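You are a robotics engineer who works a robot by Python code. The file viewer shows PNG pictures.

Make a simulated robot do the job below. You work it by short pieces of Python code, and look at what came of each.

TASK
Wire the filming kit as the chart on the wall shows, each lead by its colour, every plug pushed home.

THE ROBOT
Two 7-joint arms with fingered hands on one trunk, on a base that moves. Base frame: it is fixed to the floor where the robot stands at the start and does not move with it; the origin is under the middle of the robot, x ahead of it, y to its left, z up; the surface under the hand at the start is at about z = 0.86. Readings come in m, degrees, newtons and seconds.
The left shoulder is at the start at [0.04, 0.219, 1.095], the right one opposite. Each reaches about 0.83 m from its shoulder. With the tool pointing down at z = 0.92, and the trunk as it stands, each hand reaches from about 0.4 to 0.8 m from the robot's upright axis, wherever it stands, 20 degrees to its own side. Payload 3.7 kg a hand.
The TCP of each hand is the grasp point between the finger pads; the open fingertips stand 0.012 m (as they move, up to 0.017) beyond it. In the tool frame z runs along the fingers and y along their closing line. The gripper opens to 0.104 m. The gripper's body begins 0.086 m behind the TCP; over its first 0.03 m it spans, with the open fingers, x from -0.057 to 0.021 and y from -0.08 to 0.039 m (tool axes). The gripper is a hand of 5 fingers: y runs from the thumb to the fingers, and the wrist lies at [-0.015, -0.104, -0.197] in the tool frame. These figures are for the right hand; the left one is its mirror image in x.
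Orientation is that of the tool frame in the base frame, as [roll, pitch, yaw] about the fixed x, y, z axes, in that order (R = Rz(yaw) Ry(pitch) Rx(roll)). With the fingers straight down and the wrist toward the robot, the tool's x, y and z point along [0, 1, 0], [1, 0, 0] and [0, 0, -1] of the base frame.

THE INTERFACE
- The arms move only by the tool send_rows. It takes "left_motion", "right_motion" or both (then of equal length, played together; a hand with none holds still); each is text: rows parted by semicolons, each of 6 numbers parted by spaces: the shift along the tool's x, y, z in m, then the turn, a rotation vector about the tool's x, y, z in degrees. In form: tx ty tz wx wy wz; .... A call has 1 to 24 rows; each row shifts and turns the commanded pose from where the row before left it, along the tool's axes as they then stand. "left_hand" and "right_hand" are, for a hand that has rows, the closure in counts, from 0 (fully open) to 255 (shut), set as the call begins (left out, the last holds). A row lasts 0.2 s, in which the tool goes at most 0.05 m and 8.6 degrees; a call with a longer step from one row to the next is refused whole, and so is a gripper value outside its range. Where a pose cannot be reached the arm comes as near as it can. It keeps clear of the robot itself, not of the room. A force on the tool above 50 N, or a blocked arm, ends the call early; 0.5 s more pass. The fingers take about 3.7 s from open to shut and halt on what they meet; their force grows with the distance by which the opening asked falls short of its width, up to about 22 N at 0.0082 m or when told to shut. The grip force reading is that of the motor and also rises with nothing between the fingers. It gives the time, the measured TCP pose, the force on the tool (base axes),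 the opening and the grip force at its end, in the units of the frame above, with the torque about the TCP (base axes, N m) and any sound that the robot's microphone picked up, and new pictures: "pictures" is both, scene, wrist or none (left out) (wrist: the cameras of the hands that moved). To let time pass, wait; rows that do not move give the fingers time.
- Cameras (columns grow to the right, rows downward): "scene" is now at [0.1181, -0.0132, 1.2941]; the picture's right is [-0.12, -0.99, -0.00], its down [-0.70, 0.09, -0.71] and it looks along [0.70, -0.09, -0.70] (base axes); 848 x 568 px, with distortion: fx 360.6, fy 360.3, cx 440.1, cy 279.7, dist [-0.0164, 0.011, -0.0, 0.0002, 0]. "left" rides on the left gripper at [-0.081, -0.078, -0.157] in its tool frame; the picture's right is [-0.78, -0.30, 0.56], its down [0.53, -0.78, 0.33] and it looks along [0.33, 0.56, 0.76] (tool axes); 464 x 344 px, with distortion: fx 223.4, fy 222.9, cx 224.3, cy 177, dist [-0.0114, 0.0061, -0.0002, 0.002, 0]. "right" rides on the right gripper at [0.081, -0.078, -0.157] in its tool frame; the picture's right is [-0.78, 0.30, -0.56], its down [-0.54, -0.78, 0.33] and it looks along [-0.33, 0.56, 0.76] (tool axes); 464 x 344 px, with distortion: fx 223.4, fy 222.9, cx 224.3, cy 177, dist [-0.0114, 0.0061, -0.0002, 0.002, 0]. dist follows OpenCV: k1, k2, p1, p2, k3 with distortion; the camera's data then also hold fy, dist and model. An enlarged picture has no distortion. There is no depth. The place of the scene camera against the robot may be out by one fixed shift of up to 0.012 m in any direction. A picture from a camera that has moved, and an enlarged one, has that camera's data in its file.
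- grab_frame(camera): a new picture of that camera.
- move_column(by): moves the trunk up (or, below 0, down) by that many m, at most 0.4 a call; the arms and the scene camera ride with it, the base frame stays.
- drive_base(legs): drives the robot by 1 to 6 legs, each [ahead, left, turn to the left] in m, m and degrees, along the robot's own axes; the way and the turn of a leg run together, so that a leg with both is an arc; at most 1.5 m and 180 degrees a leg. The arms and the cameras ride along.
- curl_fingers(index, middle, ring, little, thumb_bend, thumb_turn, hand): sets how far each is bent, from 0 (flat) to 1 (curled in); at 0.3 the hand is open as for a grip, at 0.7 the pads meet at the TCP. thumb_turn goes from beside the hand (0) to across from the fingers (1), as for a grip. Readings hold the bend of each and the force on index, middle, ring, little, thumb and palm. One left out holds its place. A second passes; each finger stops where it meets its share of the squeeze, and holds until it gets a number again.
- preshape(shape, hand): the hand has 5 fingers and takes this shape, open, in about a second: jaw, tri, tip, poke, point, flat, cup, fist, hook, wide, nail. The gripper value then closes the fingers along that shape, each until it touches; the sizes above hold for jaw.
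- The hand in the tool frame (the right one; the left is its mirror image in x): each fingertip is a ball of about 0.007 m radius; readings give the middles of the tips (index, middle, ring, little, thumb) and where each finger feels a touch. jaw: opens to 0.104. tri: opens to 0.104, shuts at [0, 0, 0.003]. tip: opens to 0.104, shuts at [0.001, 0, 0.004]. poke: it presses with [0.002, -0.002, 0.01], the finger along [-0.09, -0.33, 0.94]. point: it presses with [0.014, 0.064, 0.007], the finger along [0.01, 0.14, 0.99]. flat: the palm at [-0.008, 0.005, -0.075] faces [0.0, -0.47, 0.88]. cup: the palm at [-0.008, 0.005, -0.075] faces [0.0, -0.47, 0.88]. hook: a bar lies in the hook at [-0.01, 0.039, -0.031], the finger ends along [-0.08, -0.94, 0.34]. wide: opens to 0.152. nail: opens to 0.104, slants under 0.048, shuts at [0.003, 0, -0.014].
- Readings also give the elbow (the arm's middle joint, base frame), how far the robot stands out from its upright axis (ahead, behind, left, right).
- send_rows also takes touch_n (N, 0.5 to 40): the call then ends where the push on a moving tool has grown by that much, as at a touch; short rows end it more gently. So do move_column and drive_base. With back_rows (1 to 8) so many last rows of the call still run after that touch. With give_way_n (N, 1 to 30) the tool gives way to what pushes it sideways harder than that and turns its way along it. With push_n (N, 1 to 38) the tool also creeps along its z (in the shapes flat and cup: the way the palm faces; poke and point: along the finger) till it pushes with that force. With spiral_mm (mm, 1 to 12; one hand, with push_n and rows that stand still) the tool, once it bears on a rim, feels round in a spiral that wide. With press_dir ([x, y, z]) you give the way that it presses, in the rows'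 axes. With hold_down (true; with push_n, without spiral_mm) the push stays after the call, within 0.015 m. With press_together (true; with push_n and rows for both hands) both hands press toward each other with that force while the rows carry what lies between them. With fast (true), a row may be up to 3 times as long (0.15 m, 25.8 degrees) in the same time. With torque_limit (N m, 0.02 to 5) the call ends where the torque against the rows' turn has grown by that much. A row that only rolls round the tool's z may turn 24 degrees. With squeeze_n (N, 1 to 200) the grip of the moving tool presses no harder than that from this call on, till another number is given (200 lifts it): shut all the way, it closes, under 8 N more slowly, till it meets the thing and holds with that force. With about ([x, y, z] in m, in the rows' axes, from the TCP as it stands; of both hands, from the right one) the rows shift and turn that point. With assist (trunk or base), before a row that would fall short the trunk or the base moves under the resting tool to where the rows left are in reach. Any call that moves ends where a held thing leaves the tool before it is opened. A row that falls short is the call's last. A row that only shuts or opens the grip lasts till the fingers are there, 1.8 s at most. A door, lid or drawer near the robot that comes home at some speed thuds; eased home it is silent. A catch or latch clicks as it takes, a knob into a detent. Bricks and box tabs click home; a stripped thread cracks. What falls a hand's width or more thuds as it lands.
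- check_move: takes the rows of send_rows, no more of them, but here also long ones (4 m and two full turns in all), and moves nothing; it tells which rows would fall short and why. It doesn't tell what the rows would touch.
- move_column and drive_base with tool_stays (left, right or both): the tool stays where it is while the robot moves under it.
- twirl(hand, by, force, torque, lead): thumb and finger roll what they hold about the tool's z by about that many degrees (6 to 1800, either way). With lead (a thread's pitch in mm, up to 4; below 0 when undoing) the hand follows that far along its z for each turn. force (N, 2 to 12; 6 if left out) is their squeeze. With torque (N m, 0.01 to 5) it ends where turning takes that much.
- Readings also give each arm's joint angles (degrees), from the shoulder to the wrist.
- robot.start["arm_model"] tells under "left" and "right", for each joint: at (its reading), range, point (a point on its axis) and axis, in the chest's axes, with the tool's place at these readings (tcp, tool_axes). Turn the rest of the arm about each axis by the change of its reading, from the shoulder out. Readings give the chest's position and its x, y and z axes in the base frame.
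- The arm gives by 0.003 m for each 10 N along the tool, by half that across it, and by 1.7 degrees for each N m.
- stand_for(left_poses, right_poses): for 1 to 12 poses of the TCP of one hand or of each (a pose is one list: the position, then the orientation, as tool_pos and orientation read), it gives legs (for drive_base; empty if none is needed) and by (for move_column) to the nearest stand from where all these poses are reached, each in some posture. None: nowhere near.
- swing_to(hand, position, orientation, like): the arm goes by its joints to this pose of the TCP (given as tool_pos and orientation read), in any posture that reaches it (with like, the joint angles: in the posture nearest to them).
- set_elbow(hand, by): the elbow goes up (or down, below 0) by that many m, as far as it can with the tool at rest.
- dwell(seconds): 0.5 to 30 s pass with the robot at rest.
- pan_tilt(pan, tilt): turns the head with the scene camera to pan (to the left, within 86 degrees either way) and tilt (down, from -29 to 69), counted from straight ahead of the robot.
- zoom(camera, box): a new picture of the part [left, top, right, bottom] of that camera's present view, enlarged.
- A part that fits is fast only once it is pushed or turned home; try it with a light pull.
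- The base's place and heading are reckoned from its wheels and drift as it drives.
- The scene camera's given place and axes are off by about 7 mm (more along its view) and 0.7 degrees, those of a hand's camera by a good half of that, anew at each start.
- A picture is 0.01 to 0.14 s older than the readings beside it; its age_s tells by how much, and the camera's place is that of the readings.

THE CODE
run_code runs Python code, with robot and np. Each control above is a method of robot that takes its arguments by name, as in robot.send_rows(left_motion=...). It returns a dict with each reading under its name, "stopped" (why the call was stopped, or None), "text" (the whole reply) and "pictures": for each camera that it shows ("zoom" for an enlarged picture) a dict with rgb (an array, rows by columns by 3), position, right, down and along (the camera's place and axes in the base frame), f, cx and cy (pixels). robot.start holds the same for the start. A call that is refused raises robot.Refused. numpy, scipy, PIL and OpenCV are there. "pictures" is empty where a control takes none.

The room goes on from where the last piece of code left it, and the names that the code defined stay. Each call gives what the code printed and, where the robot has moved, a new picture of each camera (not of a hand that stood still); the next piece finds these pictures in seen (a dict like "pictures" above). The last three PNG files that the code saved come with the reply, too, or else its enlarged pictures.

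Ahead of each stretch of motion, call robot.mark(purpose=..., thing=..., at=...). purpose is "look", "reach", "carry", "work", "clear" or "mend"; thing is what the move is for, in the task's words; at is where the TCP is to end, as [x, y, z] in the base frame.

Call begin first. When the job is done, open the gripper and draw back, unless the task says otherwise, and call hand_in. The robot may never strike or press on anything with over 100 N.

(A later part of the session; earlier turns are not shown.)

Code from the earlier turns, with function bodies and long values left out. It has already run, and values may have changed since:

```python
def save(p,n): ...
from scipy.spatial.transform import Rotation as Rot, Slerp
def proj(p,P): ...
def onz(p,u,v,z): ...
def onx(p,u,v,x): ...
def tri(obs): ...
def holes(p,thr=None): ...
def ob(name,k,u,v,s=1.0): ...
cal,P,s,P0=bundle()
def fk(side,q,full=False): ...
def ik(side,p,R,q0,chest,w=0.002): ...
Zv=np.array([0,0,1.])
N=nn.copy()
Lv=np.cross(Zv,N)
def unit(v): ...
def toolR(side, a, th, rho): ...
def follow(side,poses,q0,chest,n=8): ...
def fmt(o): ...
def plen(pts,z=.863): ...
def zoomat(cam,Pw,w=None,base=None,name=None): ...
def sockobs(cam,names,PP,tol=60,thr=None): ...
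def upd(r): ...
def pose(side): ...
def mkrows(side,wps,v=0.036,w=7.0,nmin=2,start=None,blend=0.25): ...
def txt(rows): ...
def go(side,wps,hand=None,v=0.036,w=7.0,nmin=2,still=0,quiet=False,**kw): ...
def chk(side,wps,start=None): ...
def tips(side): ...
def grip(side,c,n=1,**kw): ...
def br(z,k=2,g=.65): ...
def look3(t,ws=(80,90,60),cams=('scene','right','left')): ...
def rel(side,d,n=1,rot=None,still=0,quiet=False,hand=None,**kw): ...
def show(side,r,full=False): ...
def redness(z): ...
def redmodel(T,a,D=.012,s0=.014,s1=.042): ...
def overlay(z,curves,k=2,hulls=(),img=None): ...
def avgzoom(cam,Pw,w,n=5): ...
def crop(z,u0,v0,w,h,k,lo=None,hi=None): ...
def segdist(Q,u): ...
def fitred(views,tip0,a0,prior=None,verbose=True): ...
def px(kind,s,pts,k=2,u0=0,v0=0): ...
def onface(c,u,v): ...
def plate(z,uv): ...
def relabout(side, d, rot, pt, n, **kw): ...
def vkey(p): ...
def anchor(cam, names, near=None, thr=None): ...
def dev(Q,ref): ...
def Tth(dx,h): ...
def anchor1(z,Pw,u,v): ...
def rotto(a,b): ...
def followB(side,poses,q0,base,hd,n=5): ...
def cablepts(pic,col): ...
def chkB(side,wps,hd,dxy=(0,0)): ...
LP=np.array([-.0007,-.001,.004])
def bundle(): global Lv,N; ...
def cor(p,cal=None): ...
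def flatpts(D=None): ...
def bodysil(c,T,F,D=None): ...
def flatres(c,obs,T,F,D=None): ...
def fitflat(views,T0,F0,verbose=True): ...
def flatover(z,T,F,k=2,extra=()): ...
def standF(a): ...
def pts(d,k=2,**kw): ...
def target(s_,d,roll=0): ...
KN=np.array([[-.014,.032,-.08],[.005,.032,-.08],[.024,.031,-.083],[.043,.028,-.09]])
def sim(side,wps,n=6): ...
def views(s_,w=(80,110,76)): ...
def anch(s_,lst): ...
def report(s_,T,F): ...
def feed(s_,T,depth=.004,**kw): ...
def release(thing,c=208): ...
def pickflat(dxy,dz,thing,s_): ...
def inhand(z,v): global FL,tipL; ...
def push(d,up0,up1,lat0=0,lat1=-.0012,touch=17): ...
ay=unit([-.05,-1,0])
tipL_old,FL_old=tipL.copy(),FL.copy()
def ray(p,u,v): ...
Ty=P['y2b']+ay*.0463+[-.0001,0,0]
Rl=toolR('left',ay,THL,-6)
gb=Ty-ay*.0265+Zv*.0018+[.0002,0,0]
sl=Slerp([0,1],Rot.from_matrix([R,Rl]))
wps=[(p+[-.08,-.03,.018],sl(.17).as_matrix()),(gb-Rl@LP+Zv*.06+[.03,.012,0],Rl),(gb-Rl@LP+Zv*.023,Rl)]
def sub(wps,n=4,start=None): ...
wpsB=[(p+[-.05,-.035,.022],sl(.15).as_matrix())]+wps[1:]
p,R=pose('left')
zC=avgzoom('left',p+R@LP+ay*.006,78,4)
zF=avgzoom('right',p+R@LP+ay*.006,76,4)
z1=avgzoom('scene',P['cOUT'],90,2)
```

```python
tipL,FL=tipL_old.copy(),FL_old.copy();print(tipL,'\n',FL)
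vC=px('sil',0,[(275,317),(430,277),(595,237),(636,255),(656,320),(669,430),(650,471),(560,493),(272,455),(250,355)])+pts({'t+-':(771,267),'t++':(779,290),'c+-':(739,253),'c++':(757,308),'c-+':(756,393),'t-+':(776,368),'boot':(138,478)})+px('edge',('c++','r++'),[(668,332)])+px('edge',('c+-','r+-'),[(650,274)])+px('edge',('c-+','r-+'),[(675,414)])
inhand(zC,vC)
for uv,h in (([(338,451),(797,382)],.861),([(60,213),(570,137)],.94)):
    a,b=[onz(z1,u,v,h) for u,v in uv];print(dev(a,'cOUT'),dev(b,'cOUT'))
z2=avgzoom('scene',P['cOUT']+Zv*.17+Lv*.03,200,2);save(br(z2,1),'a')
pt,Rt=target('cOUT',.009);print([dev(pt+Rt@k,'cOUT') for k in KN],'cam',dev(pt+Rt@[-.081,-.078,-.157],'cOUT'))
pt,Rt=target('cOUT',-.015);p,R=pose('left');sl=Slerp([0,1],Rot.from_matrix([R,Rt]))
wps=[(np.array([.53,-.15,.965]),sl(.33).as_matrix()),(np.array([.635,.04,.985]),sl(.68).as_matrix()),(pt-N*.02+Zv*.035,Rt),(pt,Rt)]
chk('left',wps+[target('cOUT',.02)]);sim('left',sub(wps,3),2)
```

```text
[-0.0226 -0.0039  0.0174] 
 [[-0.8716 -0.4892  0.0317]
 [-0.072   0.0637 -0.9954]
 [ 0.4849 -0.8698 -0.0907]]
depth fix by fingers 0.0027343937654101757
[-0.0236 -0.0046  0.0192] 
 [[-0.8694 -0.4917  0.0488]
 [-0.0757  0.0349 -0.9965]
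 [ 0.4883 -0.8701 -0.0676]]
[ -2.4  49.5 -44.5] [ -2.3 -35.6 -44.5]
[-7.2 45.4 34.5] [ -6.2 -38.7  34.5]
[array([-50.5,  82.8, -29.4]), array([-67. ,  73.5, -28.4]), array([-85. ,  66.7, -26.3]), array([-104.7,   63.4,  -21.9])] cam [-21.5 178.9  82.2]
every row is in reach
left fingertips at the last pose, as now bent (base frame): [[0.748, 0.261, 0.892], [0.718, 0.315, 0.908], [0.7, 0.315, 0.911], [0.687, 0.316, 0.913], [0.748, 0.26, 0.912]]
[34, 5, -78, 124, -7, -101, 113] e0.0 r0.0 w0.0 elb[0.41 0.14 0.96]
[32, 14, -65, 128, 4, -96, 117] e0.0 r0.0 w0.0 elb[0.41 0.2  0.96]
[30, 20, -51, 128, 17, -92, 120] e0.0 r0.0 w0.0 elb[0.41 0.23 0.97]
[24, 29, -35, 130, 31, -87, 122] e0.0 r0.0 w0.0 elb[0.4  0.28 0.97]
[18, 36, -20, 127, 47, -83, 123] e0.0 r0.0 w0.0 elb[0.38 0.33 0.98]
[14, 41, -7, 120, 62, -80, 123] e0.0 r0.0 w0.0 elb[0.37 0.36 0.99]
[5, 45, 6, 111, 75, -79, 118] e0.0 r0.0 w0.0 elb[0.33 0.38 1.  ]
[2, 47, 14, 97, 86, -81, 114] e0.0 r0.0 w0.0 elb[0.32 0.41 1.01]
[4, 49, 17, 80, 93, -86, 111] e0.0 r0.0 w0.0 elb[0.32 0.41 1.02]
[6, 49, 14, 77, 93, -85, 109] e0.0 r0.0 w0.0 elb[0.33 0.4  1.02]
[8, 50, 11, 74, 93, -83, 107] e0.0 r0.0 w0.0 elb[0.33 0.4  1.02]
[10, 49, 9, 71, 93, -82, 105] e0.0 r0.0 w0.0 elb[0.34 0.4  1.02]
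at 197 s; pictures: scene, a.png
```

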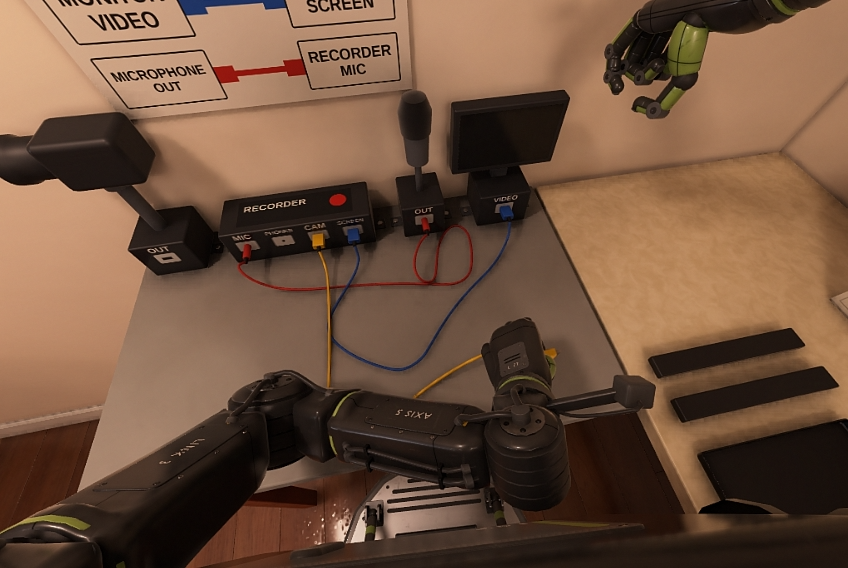

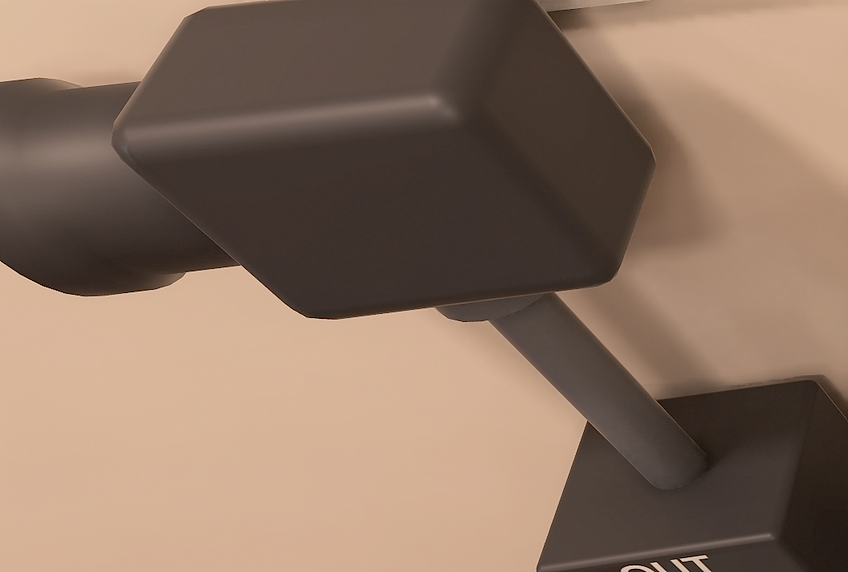

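```python
print([dev(a+b@[-.081,-.078,-.157],'cOUT').round(0) for a,b in sub(wps,3)[4:]])
print([dev(a+b@KN[0],'MIC').round(0) for a,b in sub(wps,3)[4:]])
r=go('left',wps[:3],v=.033,w=6.5)
if r['left_elbow'][2]>.955 and not r['stopped']:
    r=go('left',wps[3:],v=.012,touch_n=4,squeeze_n=21)
p,R=pose('left');report('cOUT',p+R@tipL,R@FL)
def views2(s_,w=(70,100)):
    p,R=pose('left');m=(p+R@tipL)*.6+P[s_]*.4-N*.012
    return avgzoom('scene',m,w[0],3),avgzoom('left',m,w[1],4)
zA,zC=views2('cOUT',(80,110));save(br(zA,1),'a');save(br(zC),'b')
```

```text
[array([-112., -201.,  239.]), array([ -79., -110.,  228.]), array([-70., -10., 193.]), array([-65.,  86., 156.]), array([-66., 179., 117.]), array([-59., 179., 106.]), array([-52., 179.,  94.]), array([-46., 179.,  82.])]
[array([-95., -82.,  90.]), array([-80., -10.,  83.]), array([-84.,  68.,  55.]), array([-89., 144.,  29.]), array([-94., 218.,   6.]), array([-88., 218.,  -6.]), array([-81., 218., -18.]), array([-74., 218., -29.])]
stopped: None t 201.7
{'tool_pos': [0.6904, 0.2722, 0.9341], 'orientation': [-93.7, -2.8, -158.8], 'contact_force': [-0.5, -0.3, -0.8], 'moment': [0.0, 0.02, 0.0], 'finger_gap': 0.0066, 'grasp_force': 12.1, 'bend': [0.68, 1.0, 1.0, 1.0, 0.66, 1.0], 'finger forces': [10.9, 0.0, 0.0, 0.0, 10.7, 0.1], 'fingertips': [[-0.0005, 0.0096, 0.0043], [0.0084, -0.0023, -0.0589], [0.0251, -0.0033, -0.0662], [0.0364, -0.0056, -0.0712], [-0.0011, -0.0114, 0.0025]], 'touch': [[0.0, 0.0038, 0.0041], None, None, None, [-0.0008, -0.0066, 0.0027]], 'joint angles': [2.4, 49.4, 17.9, 81.1, 93.4, -85.3, 110.8], 'elbow': [0.3211, 0.4123, 1.0176]}
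stopped: None t 204.3
{'tool_pos': [0.7147, 0.2673, 0.9034], 'orientation': [-93.8, -3.0, -159.5], 'contact_force': [-0.3, 0.4, 0.0], 'moment': [-0.04, 0.0, 0.04], 'finger_gap': 0.0056, 'grasp_force': 21.1, 'bend': [0.68, 1.0, 1.0, 1.0, 0.66, 1.0], 'finger forces': [20.1, 0.0, 0.0, 0.0, 19.9, 0.1], 'fingertips': [[-0.002, 0.0093, 0.0041], [0.008, -0.0021, -0.058], [0.0251, -0.0033, -0.0662], [0.0364, -0.0056, -0.0712], [-0.0011, -0.0111, 0.0023]], 'touch': [[-0.0017, 0.0055, 0.0037], None, None, None, [-0.0008, -0.006, 0.0031]], 'joint angles': [9.9, 47.3, 11.4, 71.8, 91.0, -84.4, 105.2], 'elbow': [0.3478, 0.398, 1.0117]}
tip [-13.   -1.    0.1] roll,pitch(down),yaw [-0.2  0.1 -0.3]
at 204 s; pictures: scene, left, a.png, b.png
```

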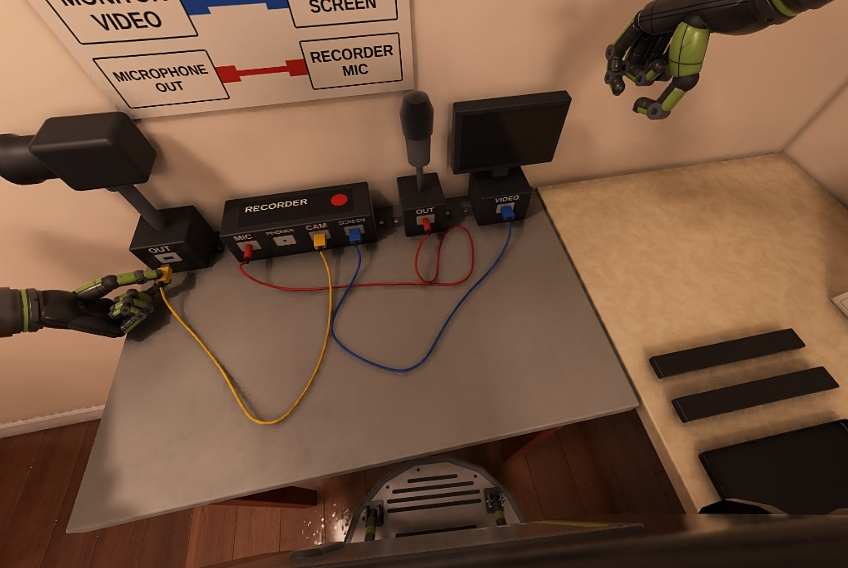

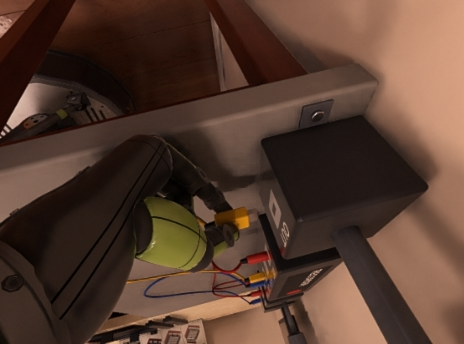

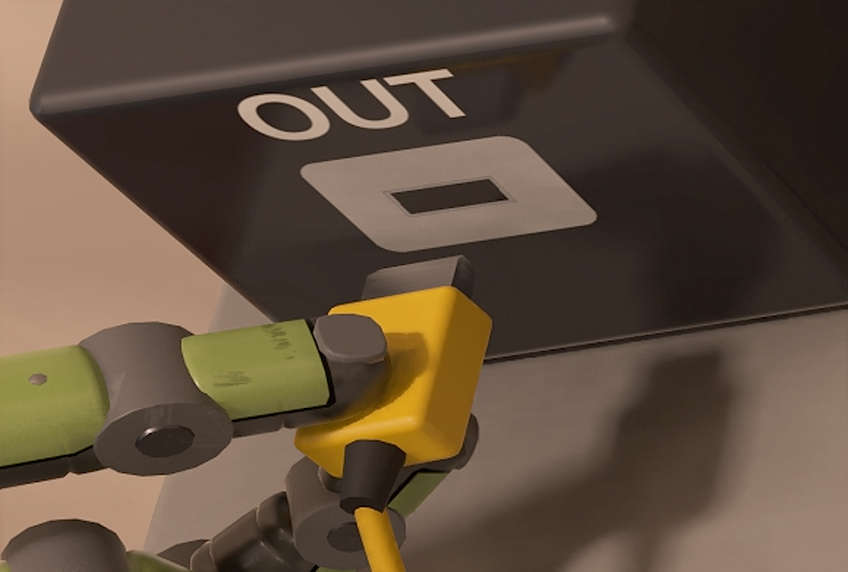

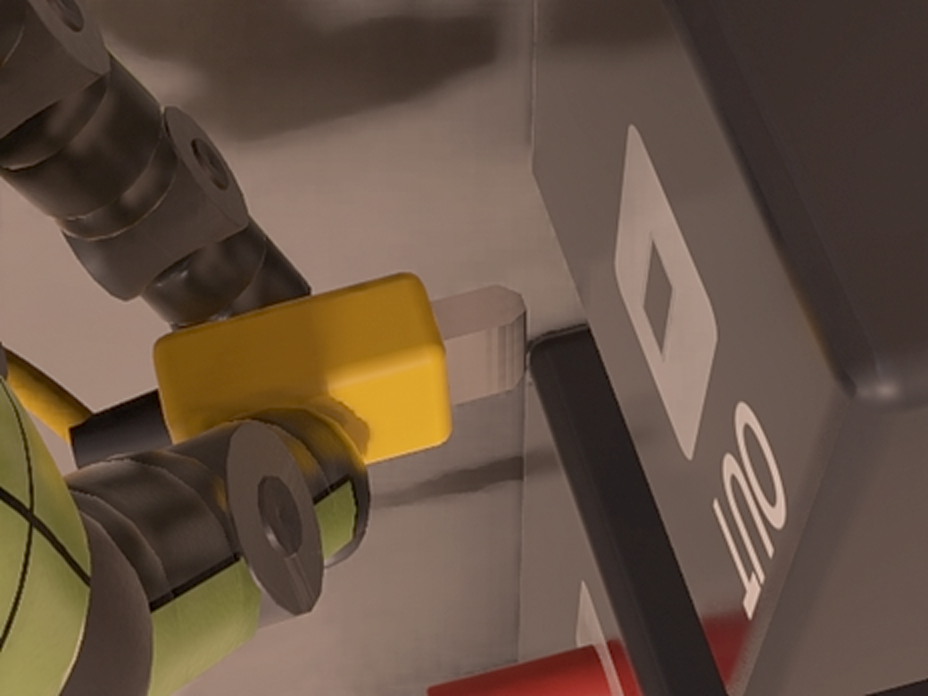

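```python
anch('cOUT',[(zA,(449,196.5),1),(zC,(657,296),2)])
vA=pts({'t++':(380,268),'t-+':(460,256),'c++':(368,277),'boot':(363,504)},1)+px('edge',('c++','r++'),[(363,292)],1)+px('edge',('c--','r--'),[(473,290)],1)+px('sil',0,[(345,304),(440,287),(475,304),(488,345),(468,425),(445,459),(410,465),(310,460),(295,438)],1)
vC=px('sil',0,[(180,332),(300,299),(395,274),(426,289),(441,340),(451,415),(436,446),(380,461),(169,430),(154,365)],2)+pts({'t+-':(521,296),'t++':(526,312),'c+-':(498,285),'c++':(511,323),'c-+':(511,389),'t-+':(525,371),'boot':(73,447)},2)+px('edge',('c+-','r+-'),[(437,301)],2)+px('edge',('c-+','r-+'),[(457,403)],2)+px('edge',('c++','r++'),[(450,340)],2)
T,F=fitflat([(zA,vA,.0002),(zC,vC,.0002)],p+R@tipL,R@FL); rv=report('cOUT',T,F);print(rv)
print('tips in plug frame',[(1000*F.T@(t-T)).round(1) for t in tips('left')[[0,4]]])
save(flatover(zA,T,F,1),'a');save(flatover(zC,T,F,2),'b')
```

```text
shift [ 0.1232 -0.042   0.0999]
shift [ 0.1794 -0.2498  0.5823]
res [-0.9  0.1 -0.7  2.9  1.3 -2.3  0.1 -0.7 -0.7 -0.   0.7  0.1  0.1  0.7  0.8 -1.6  0.2 -0.3  1.1  0.8  0.3 -0.9  0.9 -0.1  0.7 -1.3 -0.1  0.3  0.3 -0.3  0.4
  1.   1.2  0.2  0.2 -0.6  0.4  0.1  1.4 -0.8  0.2 -0.5  0.8  0.3  0.3  0.9 -0.8  0.5  0.4 -0.2  0.4 -0.1] sd mm [0.2 0.2 0.2] deg [0.5 0.2 0.2] shifts [-0.2  0.  -0.1  0.2 -0.   0.1]
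tip [-14.5   0.6   0.5] roll,pitch(down),yaw [-2.2 -0.1  0.1]
[ 2.1841 -0.1848 -0.1253]
tips in plug frame [array([-25.7,   2. , -12.1]), array([-25.7,   1.7,   8.4])]
at 204 s; pictures: a.png, b.png
```

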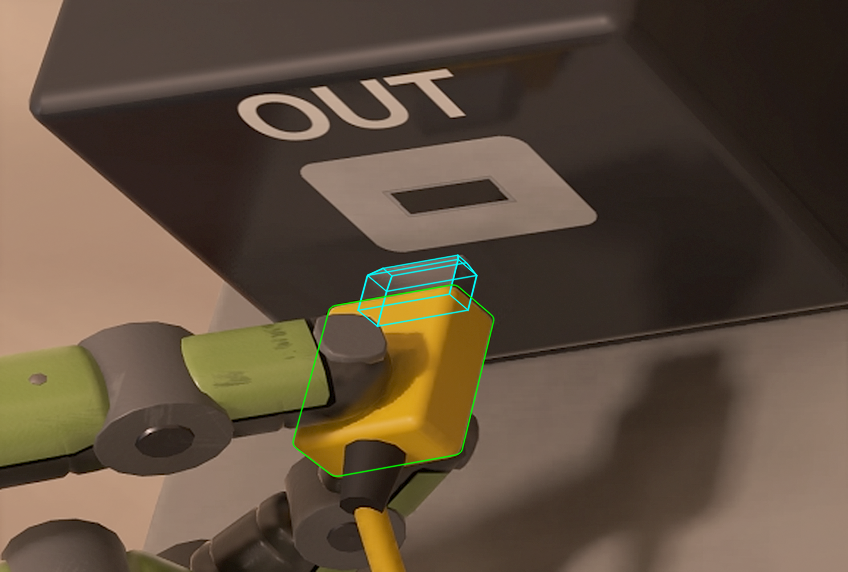

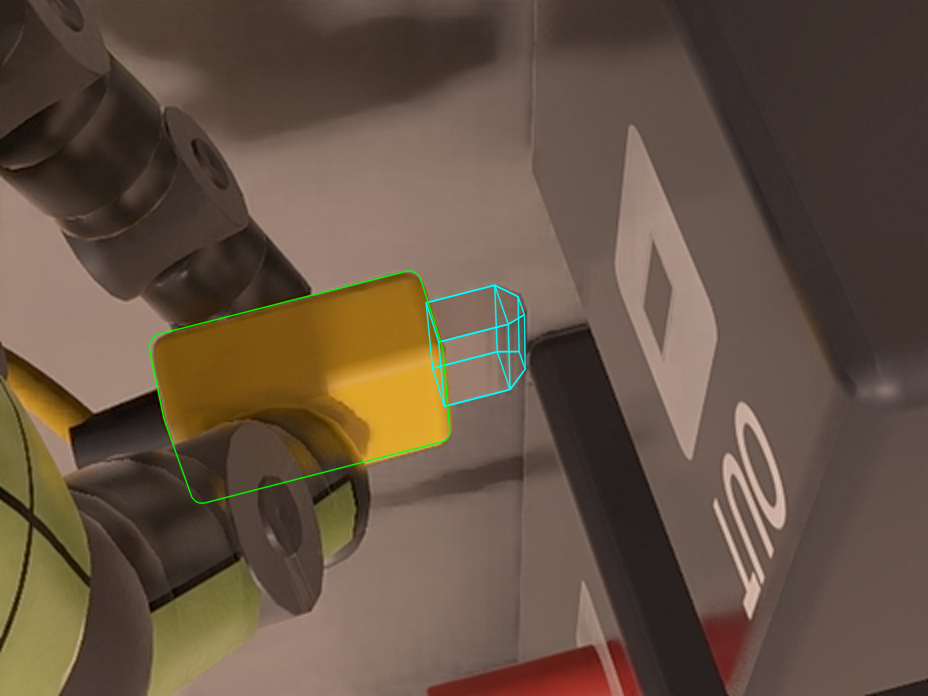

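```python
tipL=R.T@(T-p);FL=R.T@F
r=relabout('left',P['cOUT']-N*.003-T,rv*.8,T,4)
p,R=pose('left');report('cOUT',p+R@tipL,R@FL)
zA,zC=views2('cOUT',(70,100));save(br(zA,1),'a');save(br(zC),'b')
```

```text
stopped: None t 205.5
{'tool_pos': [0.7248, 0.2661, 0.9042], 'orientation': [-95.6, -2.1, -159.4], 'contact_force': [-0.3, 0.4, -0.6], 'moment': [0.0, 0.0, -0.02], 'finger_gap': 0.0055, 'grasp_force': 20.6, 'bend': [0.68, 1.0, 1.0, 1.0, 0.66, 1.0], 'finger forces': [20.5, 0.0, 0.0, 0.0, 20.4, 0.0], 'fingertips': [[-0.001, 0.0085, 0.0046], [0.008, -0.0021, -0.058], [0.0251, -0.0033, -0.0662], [0.0364, -0.0056, -0.0712], [-0.0011, -0.0111, 0.0023]], 'touch': [[-0.0006, 0.0056, 0.0047], None, None, None, [-0.0006, -0.006, 0.0031]], 'joint angles': [12.8, 47.5, 9.1, 70.5, 89.0, -84.2, 105.6], 'elbow': [0.3583, 0.3982, 1.0158]}
tip [-4.3  0.8  1.1] roll,pitch(down),yaw [-0.2 -0.1  0.1]
at 206 s; pictures: scene, left, a.png, b.png
```

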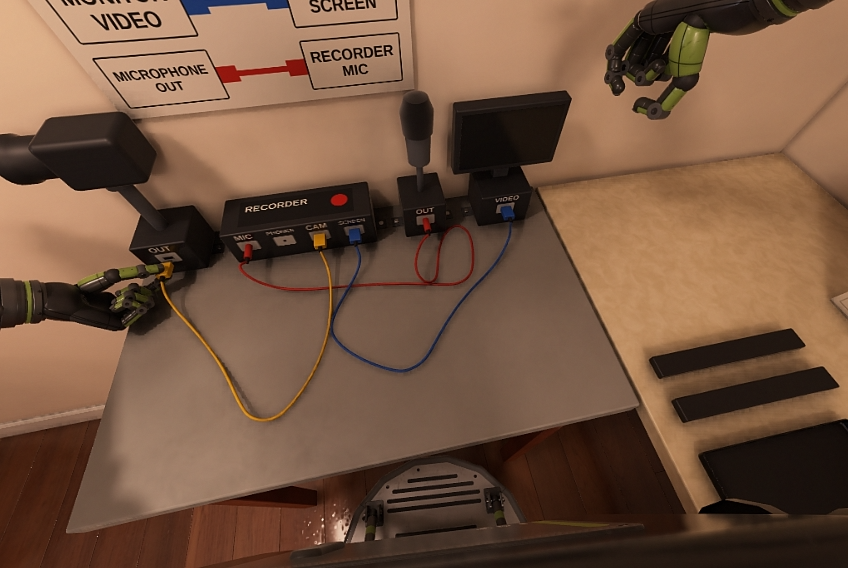

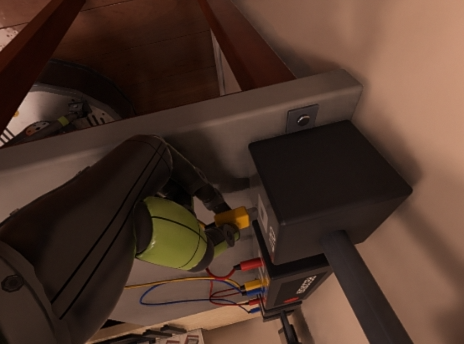

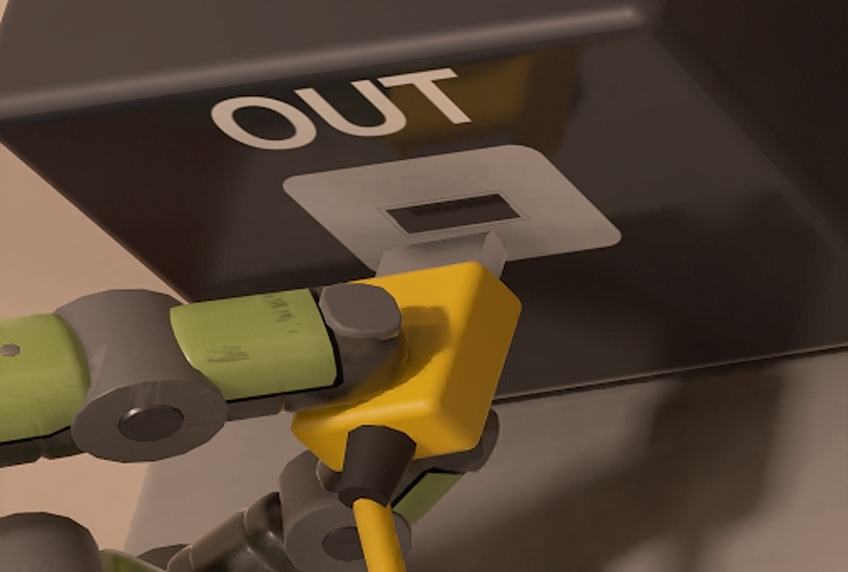

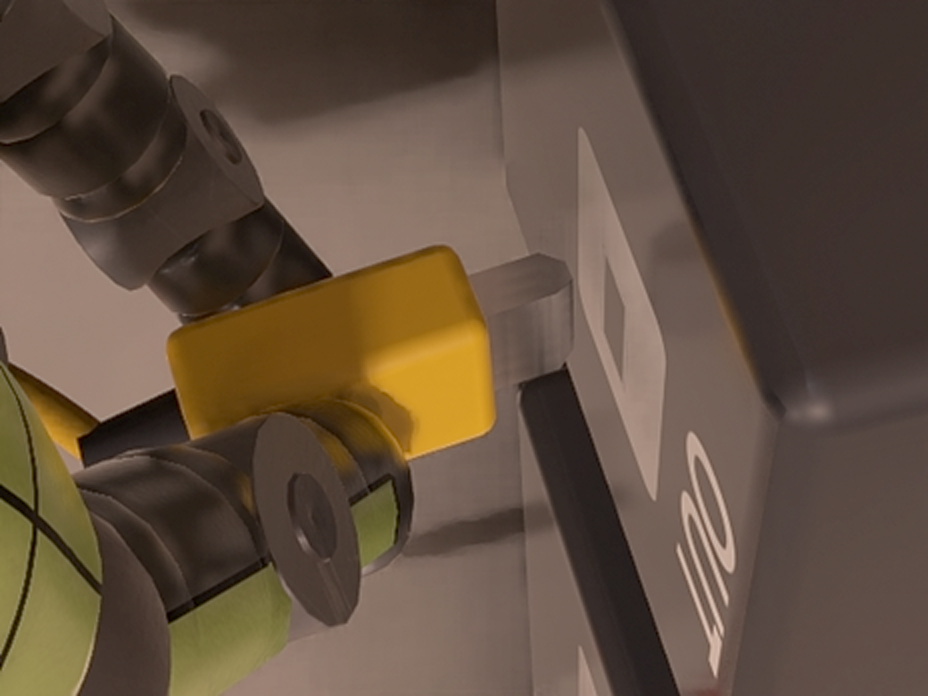

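```python
anch('cOUT',[(zA,(453.5,213.5),1),(zC,(615,316),2)])
vA=pts({'t-+':(490,231),'boot':(362,496)},1)+px('edge',('c++','r++'),[(378,268)],1)+px('edge',('c--','r--'),[(503,268)],1)+px('edge',('c-+','r-+'),[(481,254)],1)+px('sil',0,[(365,280),(455,263),(500,283),(517,330),(488,415),(462,452),(420,458),(312,453),(291,426)],1)
vC=px('sil',0,[(195,322),(310,284),(425,247),(459,259),(479,312),(495,400),(480,435),(420,454),(185,425),(168,355)],2)+pts({'t+-':(566,263),'t++':(572,282),'c+-':(539,254),'c++':(553,294),'t-+':(571,347),'boot':(83,462)},2)+px('edge',('c+-','r+-'),[(474,274)],2)+px('edge',('c-+','r-+'),[(500,390),(545,374)],2)+px('edge',('c++','r++'),[(490,316)],2)
T,F=fitflat([(zA,vA,.0002),(zC,vC,.0002)],p+R@tipL,R@FL); rv=report('cOUT',T,F);print(rv)
print('tips in plug frame',[(1000*F.T@(t-T)).round(1) for t in tips('left')[[0,4]]])
save(flatover(zA,T,F,1),'a');save(flatover(zC,T,F,2),'b')
```

```text
shift [0.1155 0.1071 0.1844]
shift [ 0.8369  0.1164 -0.2006]
res [-0.1 -0.4 -0.2 -2.9  1.1  1.   1.1  1.3  0.1 -0.   0.2  1.8 -3.7  1.4 -0.4  1.8  0.5  0.  -0.9  0.1  0.4  0.2 -0.6  0.3  0.8 -0.1 -0.8  1.   0.4  0.3  1.7
  0.2 -1.8  1.  -0.6  1.  -1.2  0.   0.7  0.3  0.9  0.   0.8 -0.5 -0.1 -0.6  0.1 -0.4] sd mm [0.2 0.2 0.2] deg [0.5 0.2 0.2] shifts [-0.  -0.1 -0.   0.   0.1  0. ]
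tip [-4.   0.8 -1.7] roll,pitch(down),yaw [-1.9  3.9 -0.1]
[ 1.3074 -4.1043  0.0941]
tips in plug frame [array([-25.9,   1.2, -10.3]), array([-26.7,   1.3,   9.4])]
at 206 s; pictures: a.png, b.png
```

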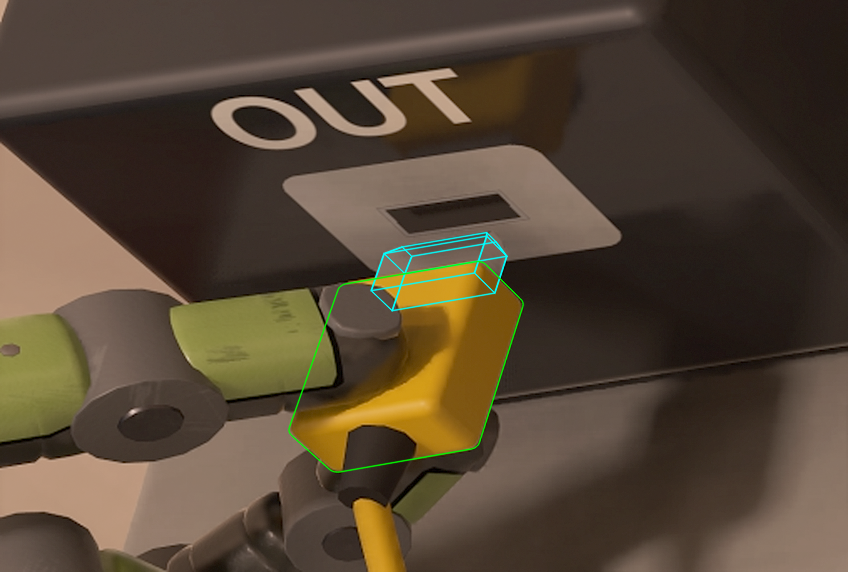

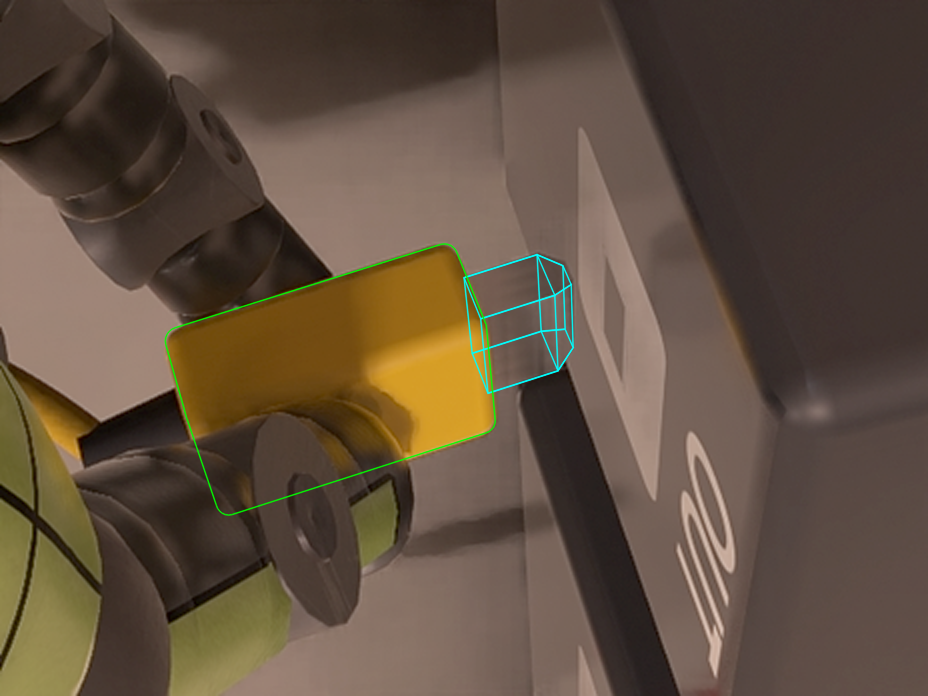

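```python
tipL=R.T@(T-p);FL=R.T@F
robot.mark(purpose='work',thing='yellow plug into the camera OUT socket',at=(p+N*.015).tolist())
r=feed('cOUT',T+Zv*.0004,touch_n=4)
p,R=pose('left');report('cOUT',p+R@tipL,R@FL);print([dev(t,'cOUT') for t in tips('left')[[0,4]]])
zA,zC=views2('cOUT',(70,100));save(br(zA,1),'a');save(br(zC),'b')
```

```text
stopped: None t 206.7
{'tool_pos': [0.7312, 0.2649, 0.9052], 'orientation': [-95.6, -2.2, -159.5], 'contact_force': [-3.0, 0.1, 0.5], 'moment': [0.01, -0.04, -0.03], 'finger_gap': 0.0055, 'grasp_force': 21.1, 'bend': [0.68, 1.0, 1.0, 1.0, 0.66, 1.0], 'finger forces': [20.4, 0.0, 0.0, 0.0, 21.3, 0.0], 'fingertips': [[-0.001, 0.0085, 0.0046], [0.008, -0.0021, -0.058], [0.0251, -0.0033, -0.0662], [0.0364, -0.0056, -0.0712], [-0.0011, -0.0111, 0.0023]], 'touch': [[-0.0016, 0.0048, 0.0043], None, None, None, [-0.0012, -0.006, 0.0035]], 'joint angles': [14.9, 47.3, 7.9, 68.9, 88.4, -84.5, 105.3], 'elbow': [0.3659, 0.3892, 1.0184]}
tip [ 2.5  0.6 -0.7] roll,pitch(down),yaw [-2.   3.9 -0.2]
[array([-24.1,   1.5,  -9.2]), array([-23.5,   2.3,  10.5])]
at 207 s; pictures: scene, left, a.png, b.png
```

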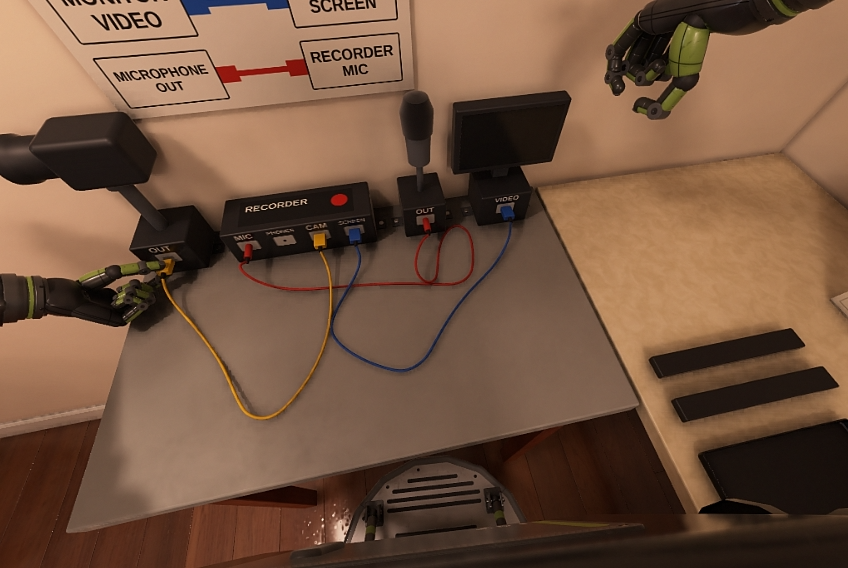

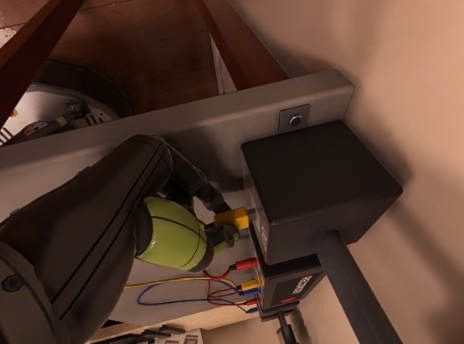

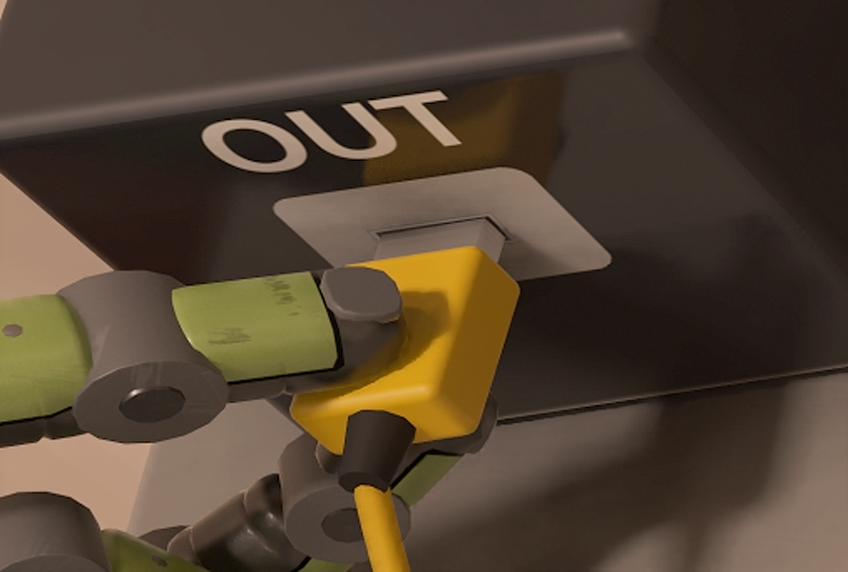

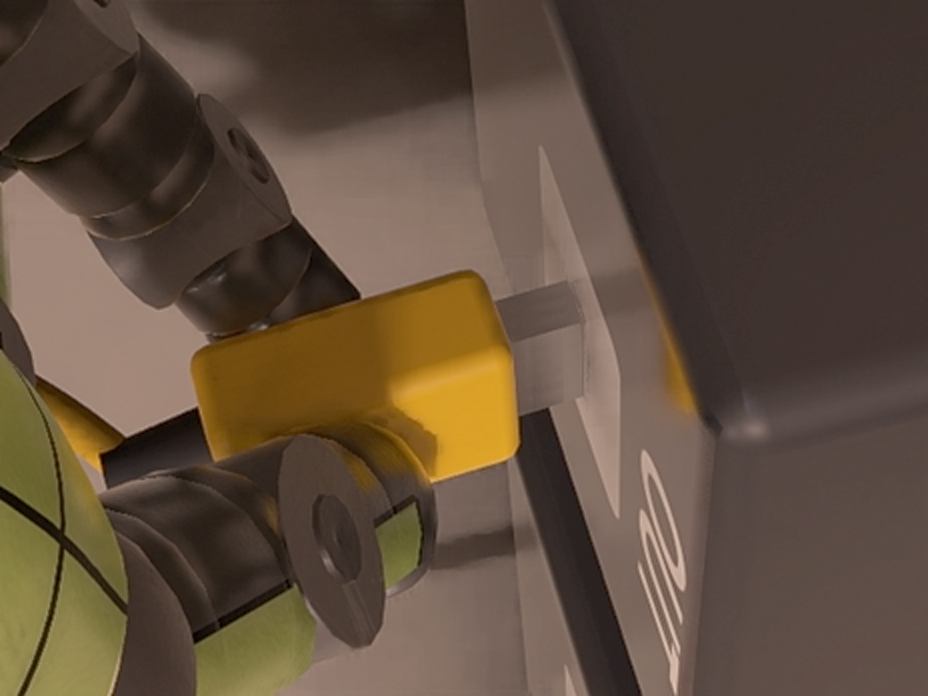

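```python
r=push(.018,.0002,.004,lat0=-.0004,lat1=-.002);print([l for l in r['text'].split('\n') if 'heard' in l])
p,R=pose('left');report('cOUT',p+R@tipL,R@FL);print([dev(t,'cOUT') for t in tips('left')[[0,4]]])
zA,zC=views2('cOUT',(70,100));save(br(zA,1),'a');save(br(zC),'b')
```

```text
stopped: None t 208.0
{'tool_pos': [0.7421, 0.2629, 0.9073], 'orientation': [-96.2, -2.8, -159.7], 'contact_force': [-16.2, 5.3, -4.5], 'moment': [0.0, 0.15, -0.04], 'finger_gap': 0.0055, 'grasp_force': 20.8, 'bend': [0.66, 1.0, 1.0, 1.0, 0.67, 1.0], 'finger forces': [22.5, 0.1, 0.0, 0.1, 18.3, 0.0], 'fingertips': [[-0.0012, 0.0105, 0.0037], [0.008, -0.0021, -0.058], [0.0251, -0.0033, -0.0662], [0.0364, -0.0056, -0.0712], [0.0032, -0.0095, 0.0014]], 'touch': [[-0.0008, 0.0069, 0.0047], None, None, None, [0.0024, -0.0044, 0.0023]], 'joint angles': [19.8, 46.8, 5.0, 64.9, 87.0, -85.5, 104.9], 'elbow': [0.3803, 0.382, 1.0229]}
['heard: snap']
['heard: snap']
tip [13.5  0.1  1. ] roll,pitch(down),yaw [-1.7  4.8 -0.4]
[array([-13.6,   2.2,  -9.1]), array([-16.6,   0.7,  11.3])]
at 208 s; pictures: scene, left, a.png, b.png
```

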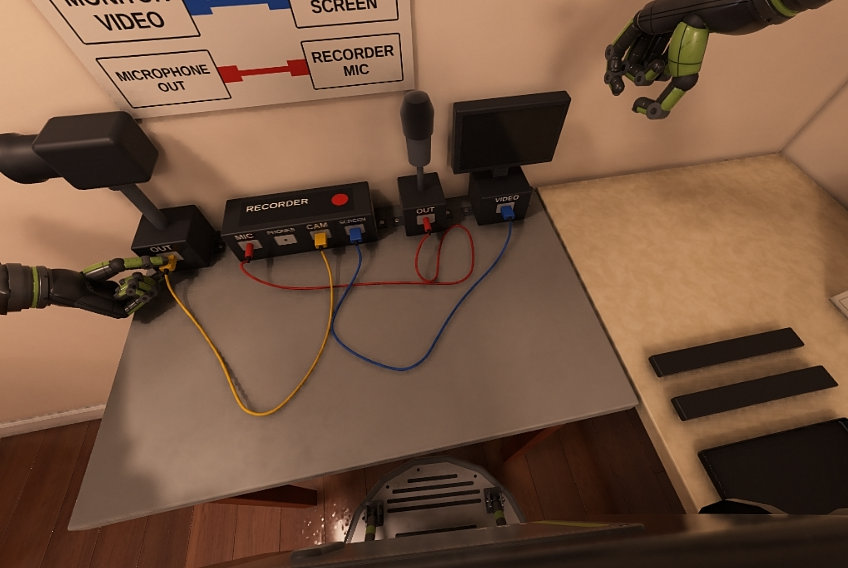

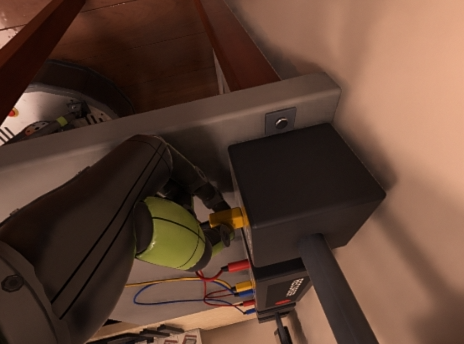

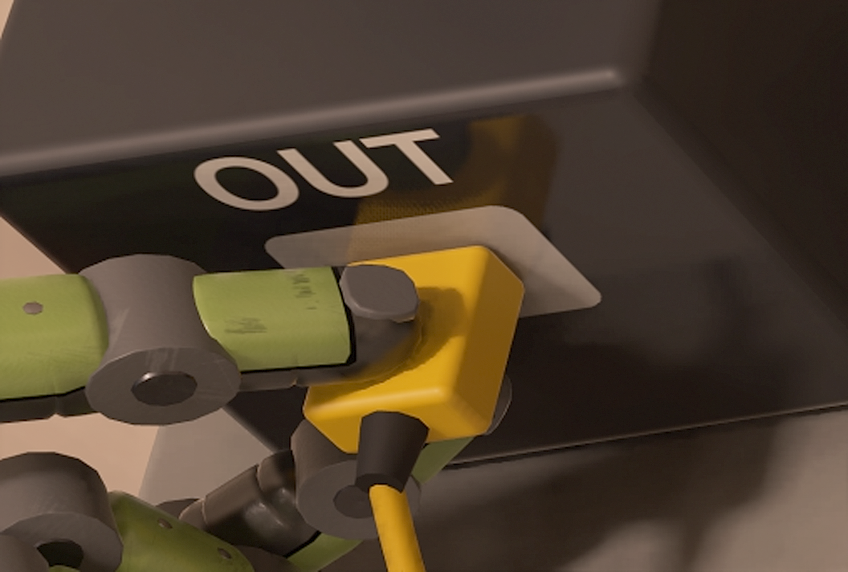

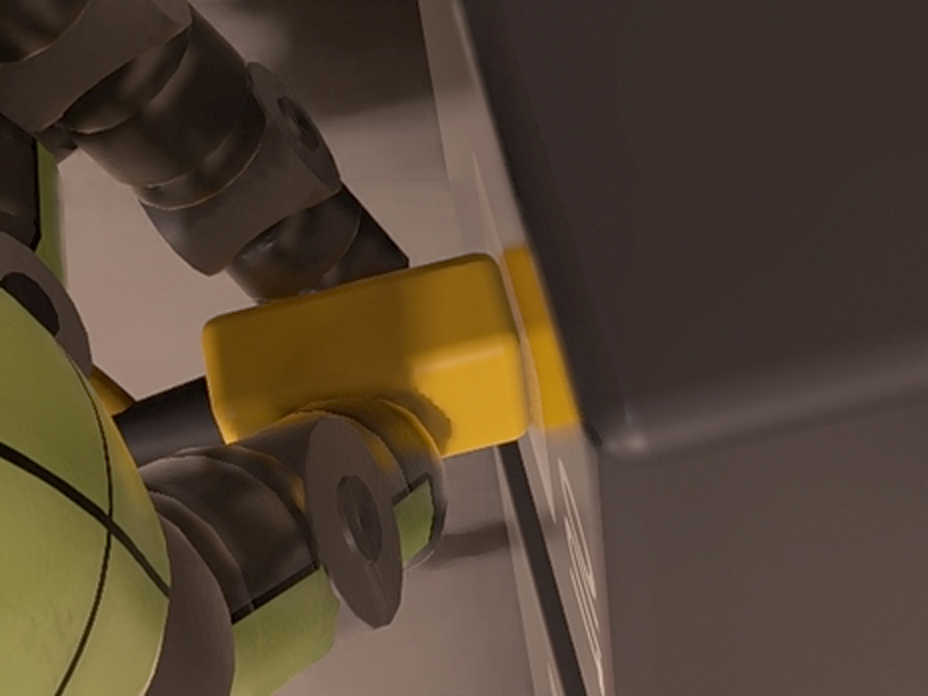

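```python
r=rel('left',-N*.0135-Zv*.0048+Lv*.002,5,still=2,squeeze_n=5);print([l for l in r['text'].split('\n') if 'heard' in l]);f=np.array(r['left_contact_force']);print(f@N,f@Lv,f[2])
p,R=pose('left');report('cOUT',p+R@tipL,R@FL)
zA,zC=views2('cOUT',(70,100));save(br(zA,1),'a');save(br(zC),'b')
```

```text
stopped: None t 209.7
{'tool_pos': [0.7385, 0.2625, 0.9049], 'orientation': [-95.6, -2.1, -159.3], 'contact_force': [3.5, 0.5, -1.5], 'mean force': [3.3, 0.86, -1.05], 'moment': [-0.03, 0.0, 0.02], 'finger_gap': 0.0066, 'grasp_force': 5.4, 'bend': [0.66, 1.0, 1.0, 1.0, 0.67, 1.0], 'finger forces': [5.7, 0.0, 0.0, 0.0, 4.8, 0.1], 'fingertips': [[-0.0012, 0.0105, 0.0037], [0.0086, -0.0028, -0.0584], [0.0247, -0.0036, -0.0643], [0.0375, -0.0053, -0.0694], [0.0007, -0.0111, 0.0033]], 'touch': [[-0.0004, 0.0058, 0.0035], None, None, None, [0.0, -0.0051, 0.0026]], 'joint angles': [16.6, 47.0, 7.0, 67.6, 87.9, -84.4, 105.2], 'elbow': [0.3727, 0.3906, 1.0233]}
[]
3.385030968686111 1.0205710857338501 -1.5
tip [10.1 -0.6 -1. ] roll,pitch(down),yaw [-1.9  3.9  0. ]
at 210 s; pictures: scene, left, a.png, b.png
```

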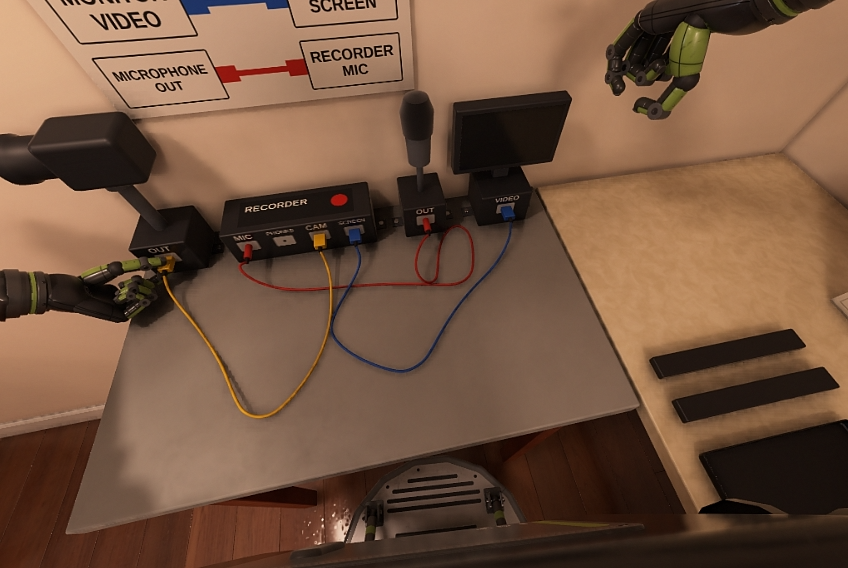

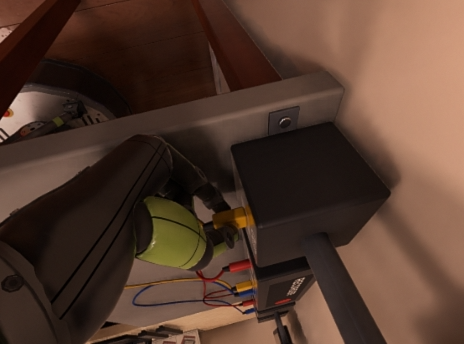

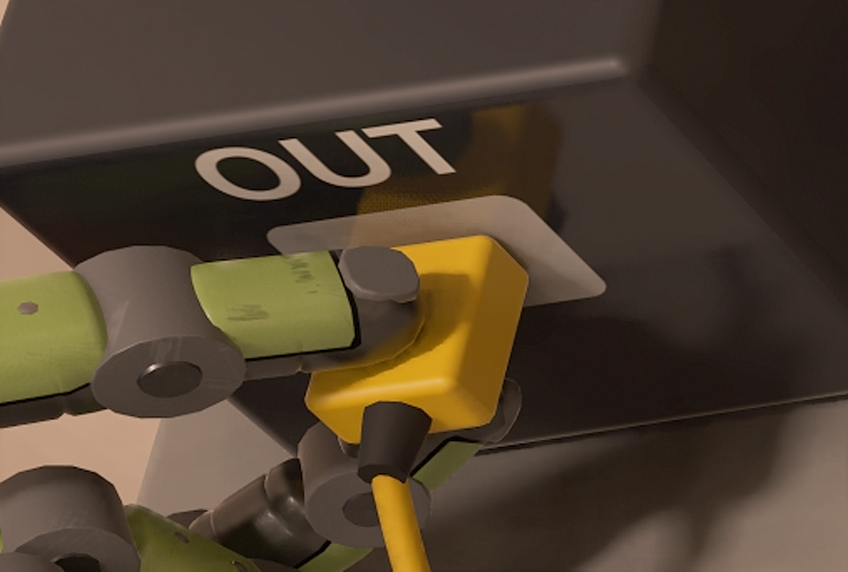

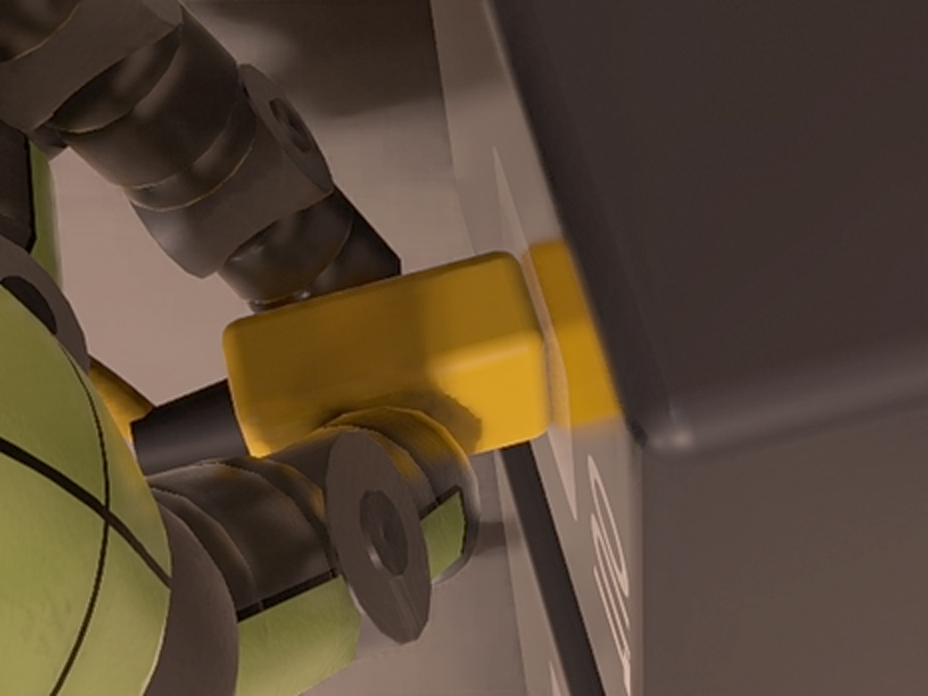

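```python
p,R=pose('left');e=p-R[:,2]*.034-N*.014+Zv*.035;e2=e-N*.09+Lv*.01+Zv*.085
chk('left',[(p-R[:,2]*.03,R),(e,R),(e2,R)]);sim('left',[(e,R),(e2,R)],3)
robot.mark(purpose='clear',thing='yellow plug in the camera OUT socket',at=e2.tolist())
r=upd(robot.send_rows(left_motion=txt([np.zeros(6)]),left_hand=208))
r=go('left',[(p-R[:,2]*.03,R),(e,R)],v=.014,quiet=True);print(r['stopped'],r['left_contact_force'],r['left_finger forces'])
if not r['stopped']: r=go('left',[(e2,R)],hand=60,v=.022)
za=avgzoom('scene',(P['cOUT']+P['MIC'])/2-N*.015,150,2);zb=avgzoom('scene',(P['CAM']+P['PH'])/2-N*.015,170,2);zc=avgzoom('scene',(P['mOUT']+P['VID'])/2-N*.015,150,2)
save(br(za,1),'a');save(br(zb,1),'b');save(br(zc,1),'c')
```

```text
every row is in reach
left fingertips at the last pose, as now bent (base frame): [[0.626, 0.317, 1.018], [0.597, 0.371, 1.037], [0.579, 0.372, 1.04], [0.566, 0.372, 1.041], [0.626, 0.316, 1.039]]
[10, 52, 14, 73, 92, -88, 107] e0.0 r0.0 w0.0 elb[0.35 0.41 1.03]
[-15, 55, 41, 95, 101, -95, 119] e0.0 r0.0 w0.0 elb[0.28 0.45 1.05]
None [-0.6, -0.1, 0.0] [0.0, 0.0, 0.1, 0.0, 0.0, 0.1]
stopped: None t 215.0
{'tool_pos': [0.6246, 0.3209, 1.0297], 'orientation': [-95.6, -2.2, -159.3], 'contact_force': [-0.5, 0.5, 0.3], 'moment': [0.0, -0.02, 0.0], 'finger_gap': 0.0815, 'grasp_force': 0.1, 'bend': [0.39, 0.93, 0.95, 0.96, 0.39, 0.99], 'finger forces': [0.1, 0.0, 0.0, 0.0, 0.1, 0.0], 'fingertips': [[0.0003, 0.0467, 0.0037], [0.009, -0.0041, -0.0481], [0.0252, -0.0066, -0.0545], [0.0372, -0.007, -0.0617], [-0.0007, -0.0482, 0.0033]], 'joint angles': [-12.2, 54.1, 41.6, 94.3, 100.0, -97.7, 118.8], 'elbow': [0.2816, 0.4437, 1.0456]}
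at 215 s; pictures: scene, left, a.png, b.png, c.png
```

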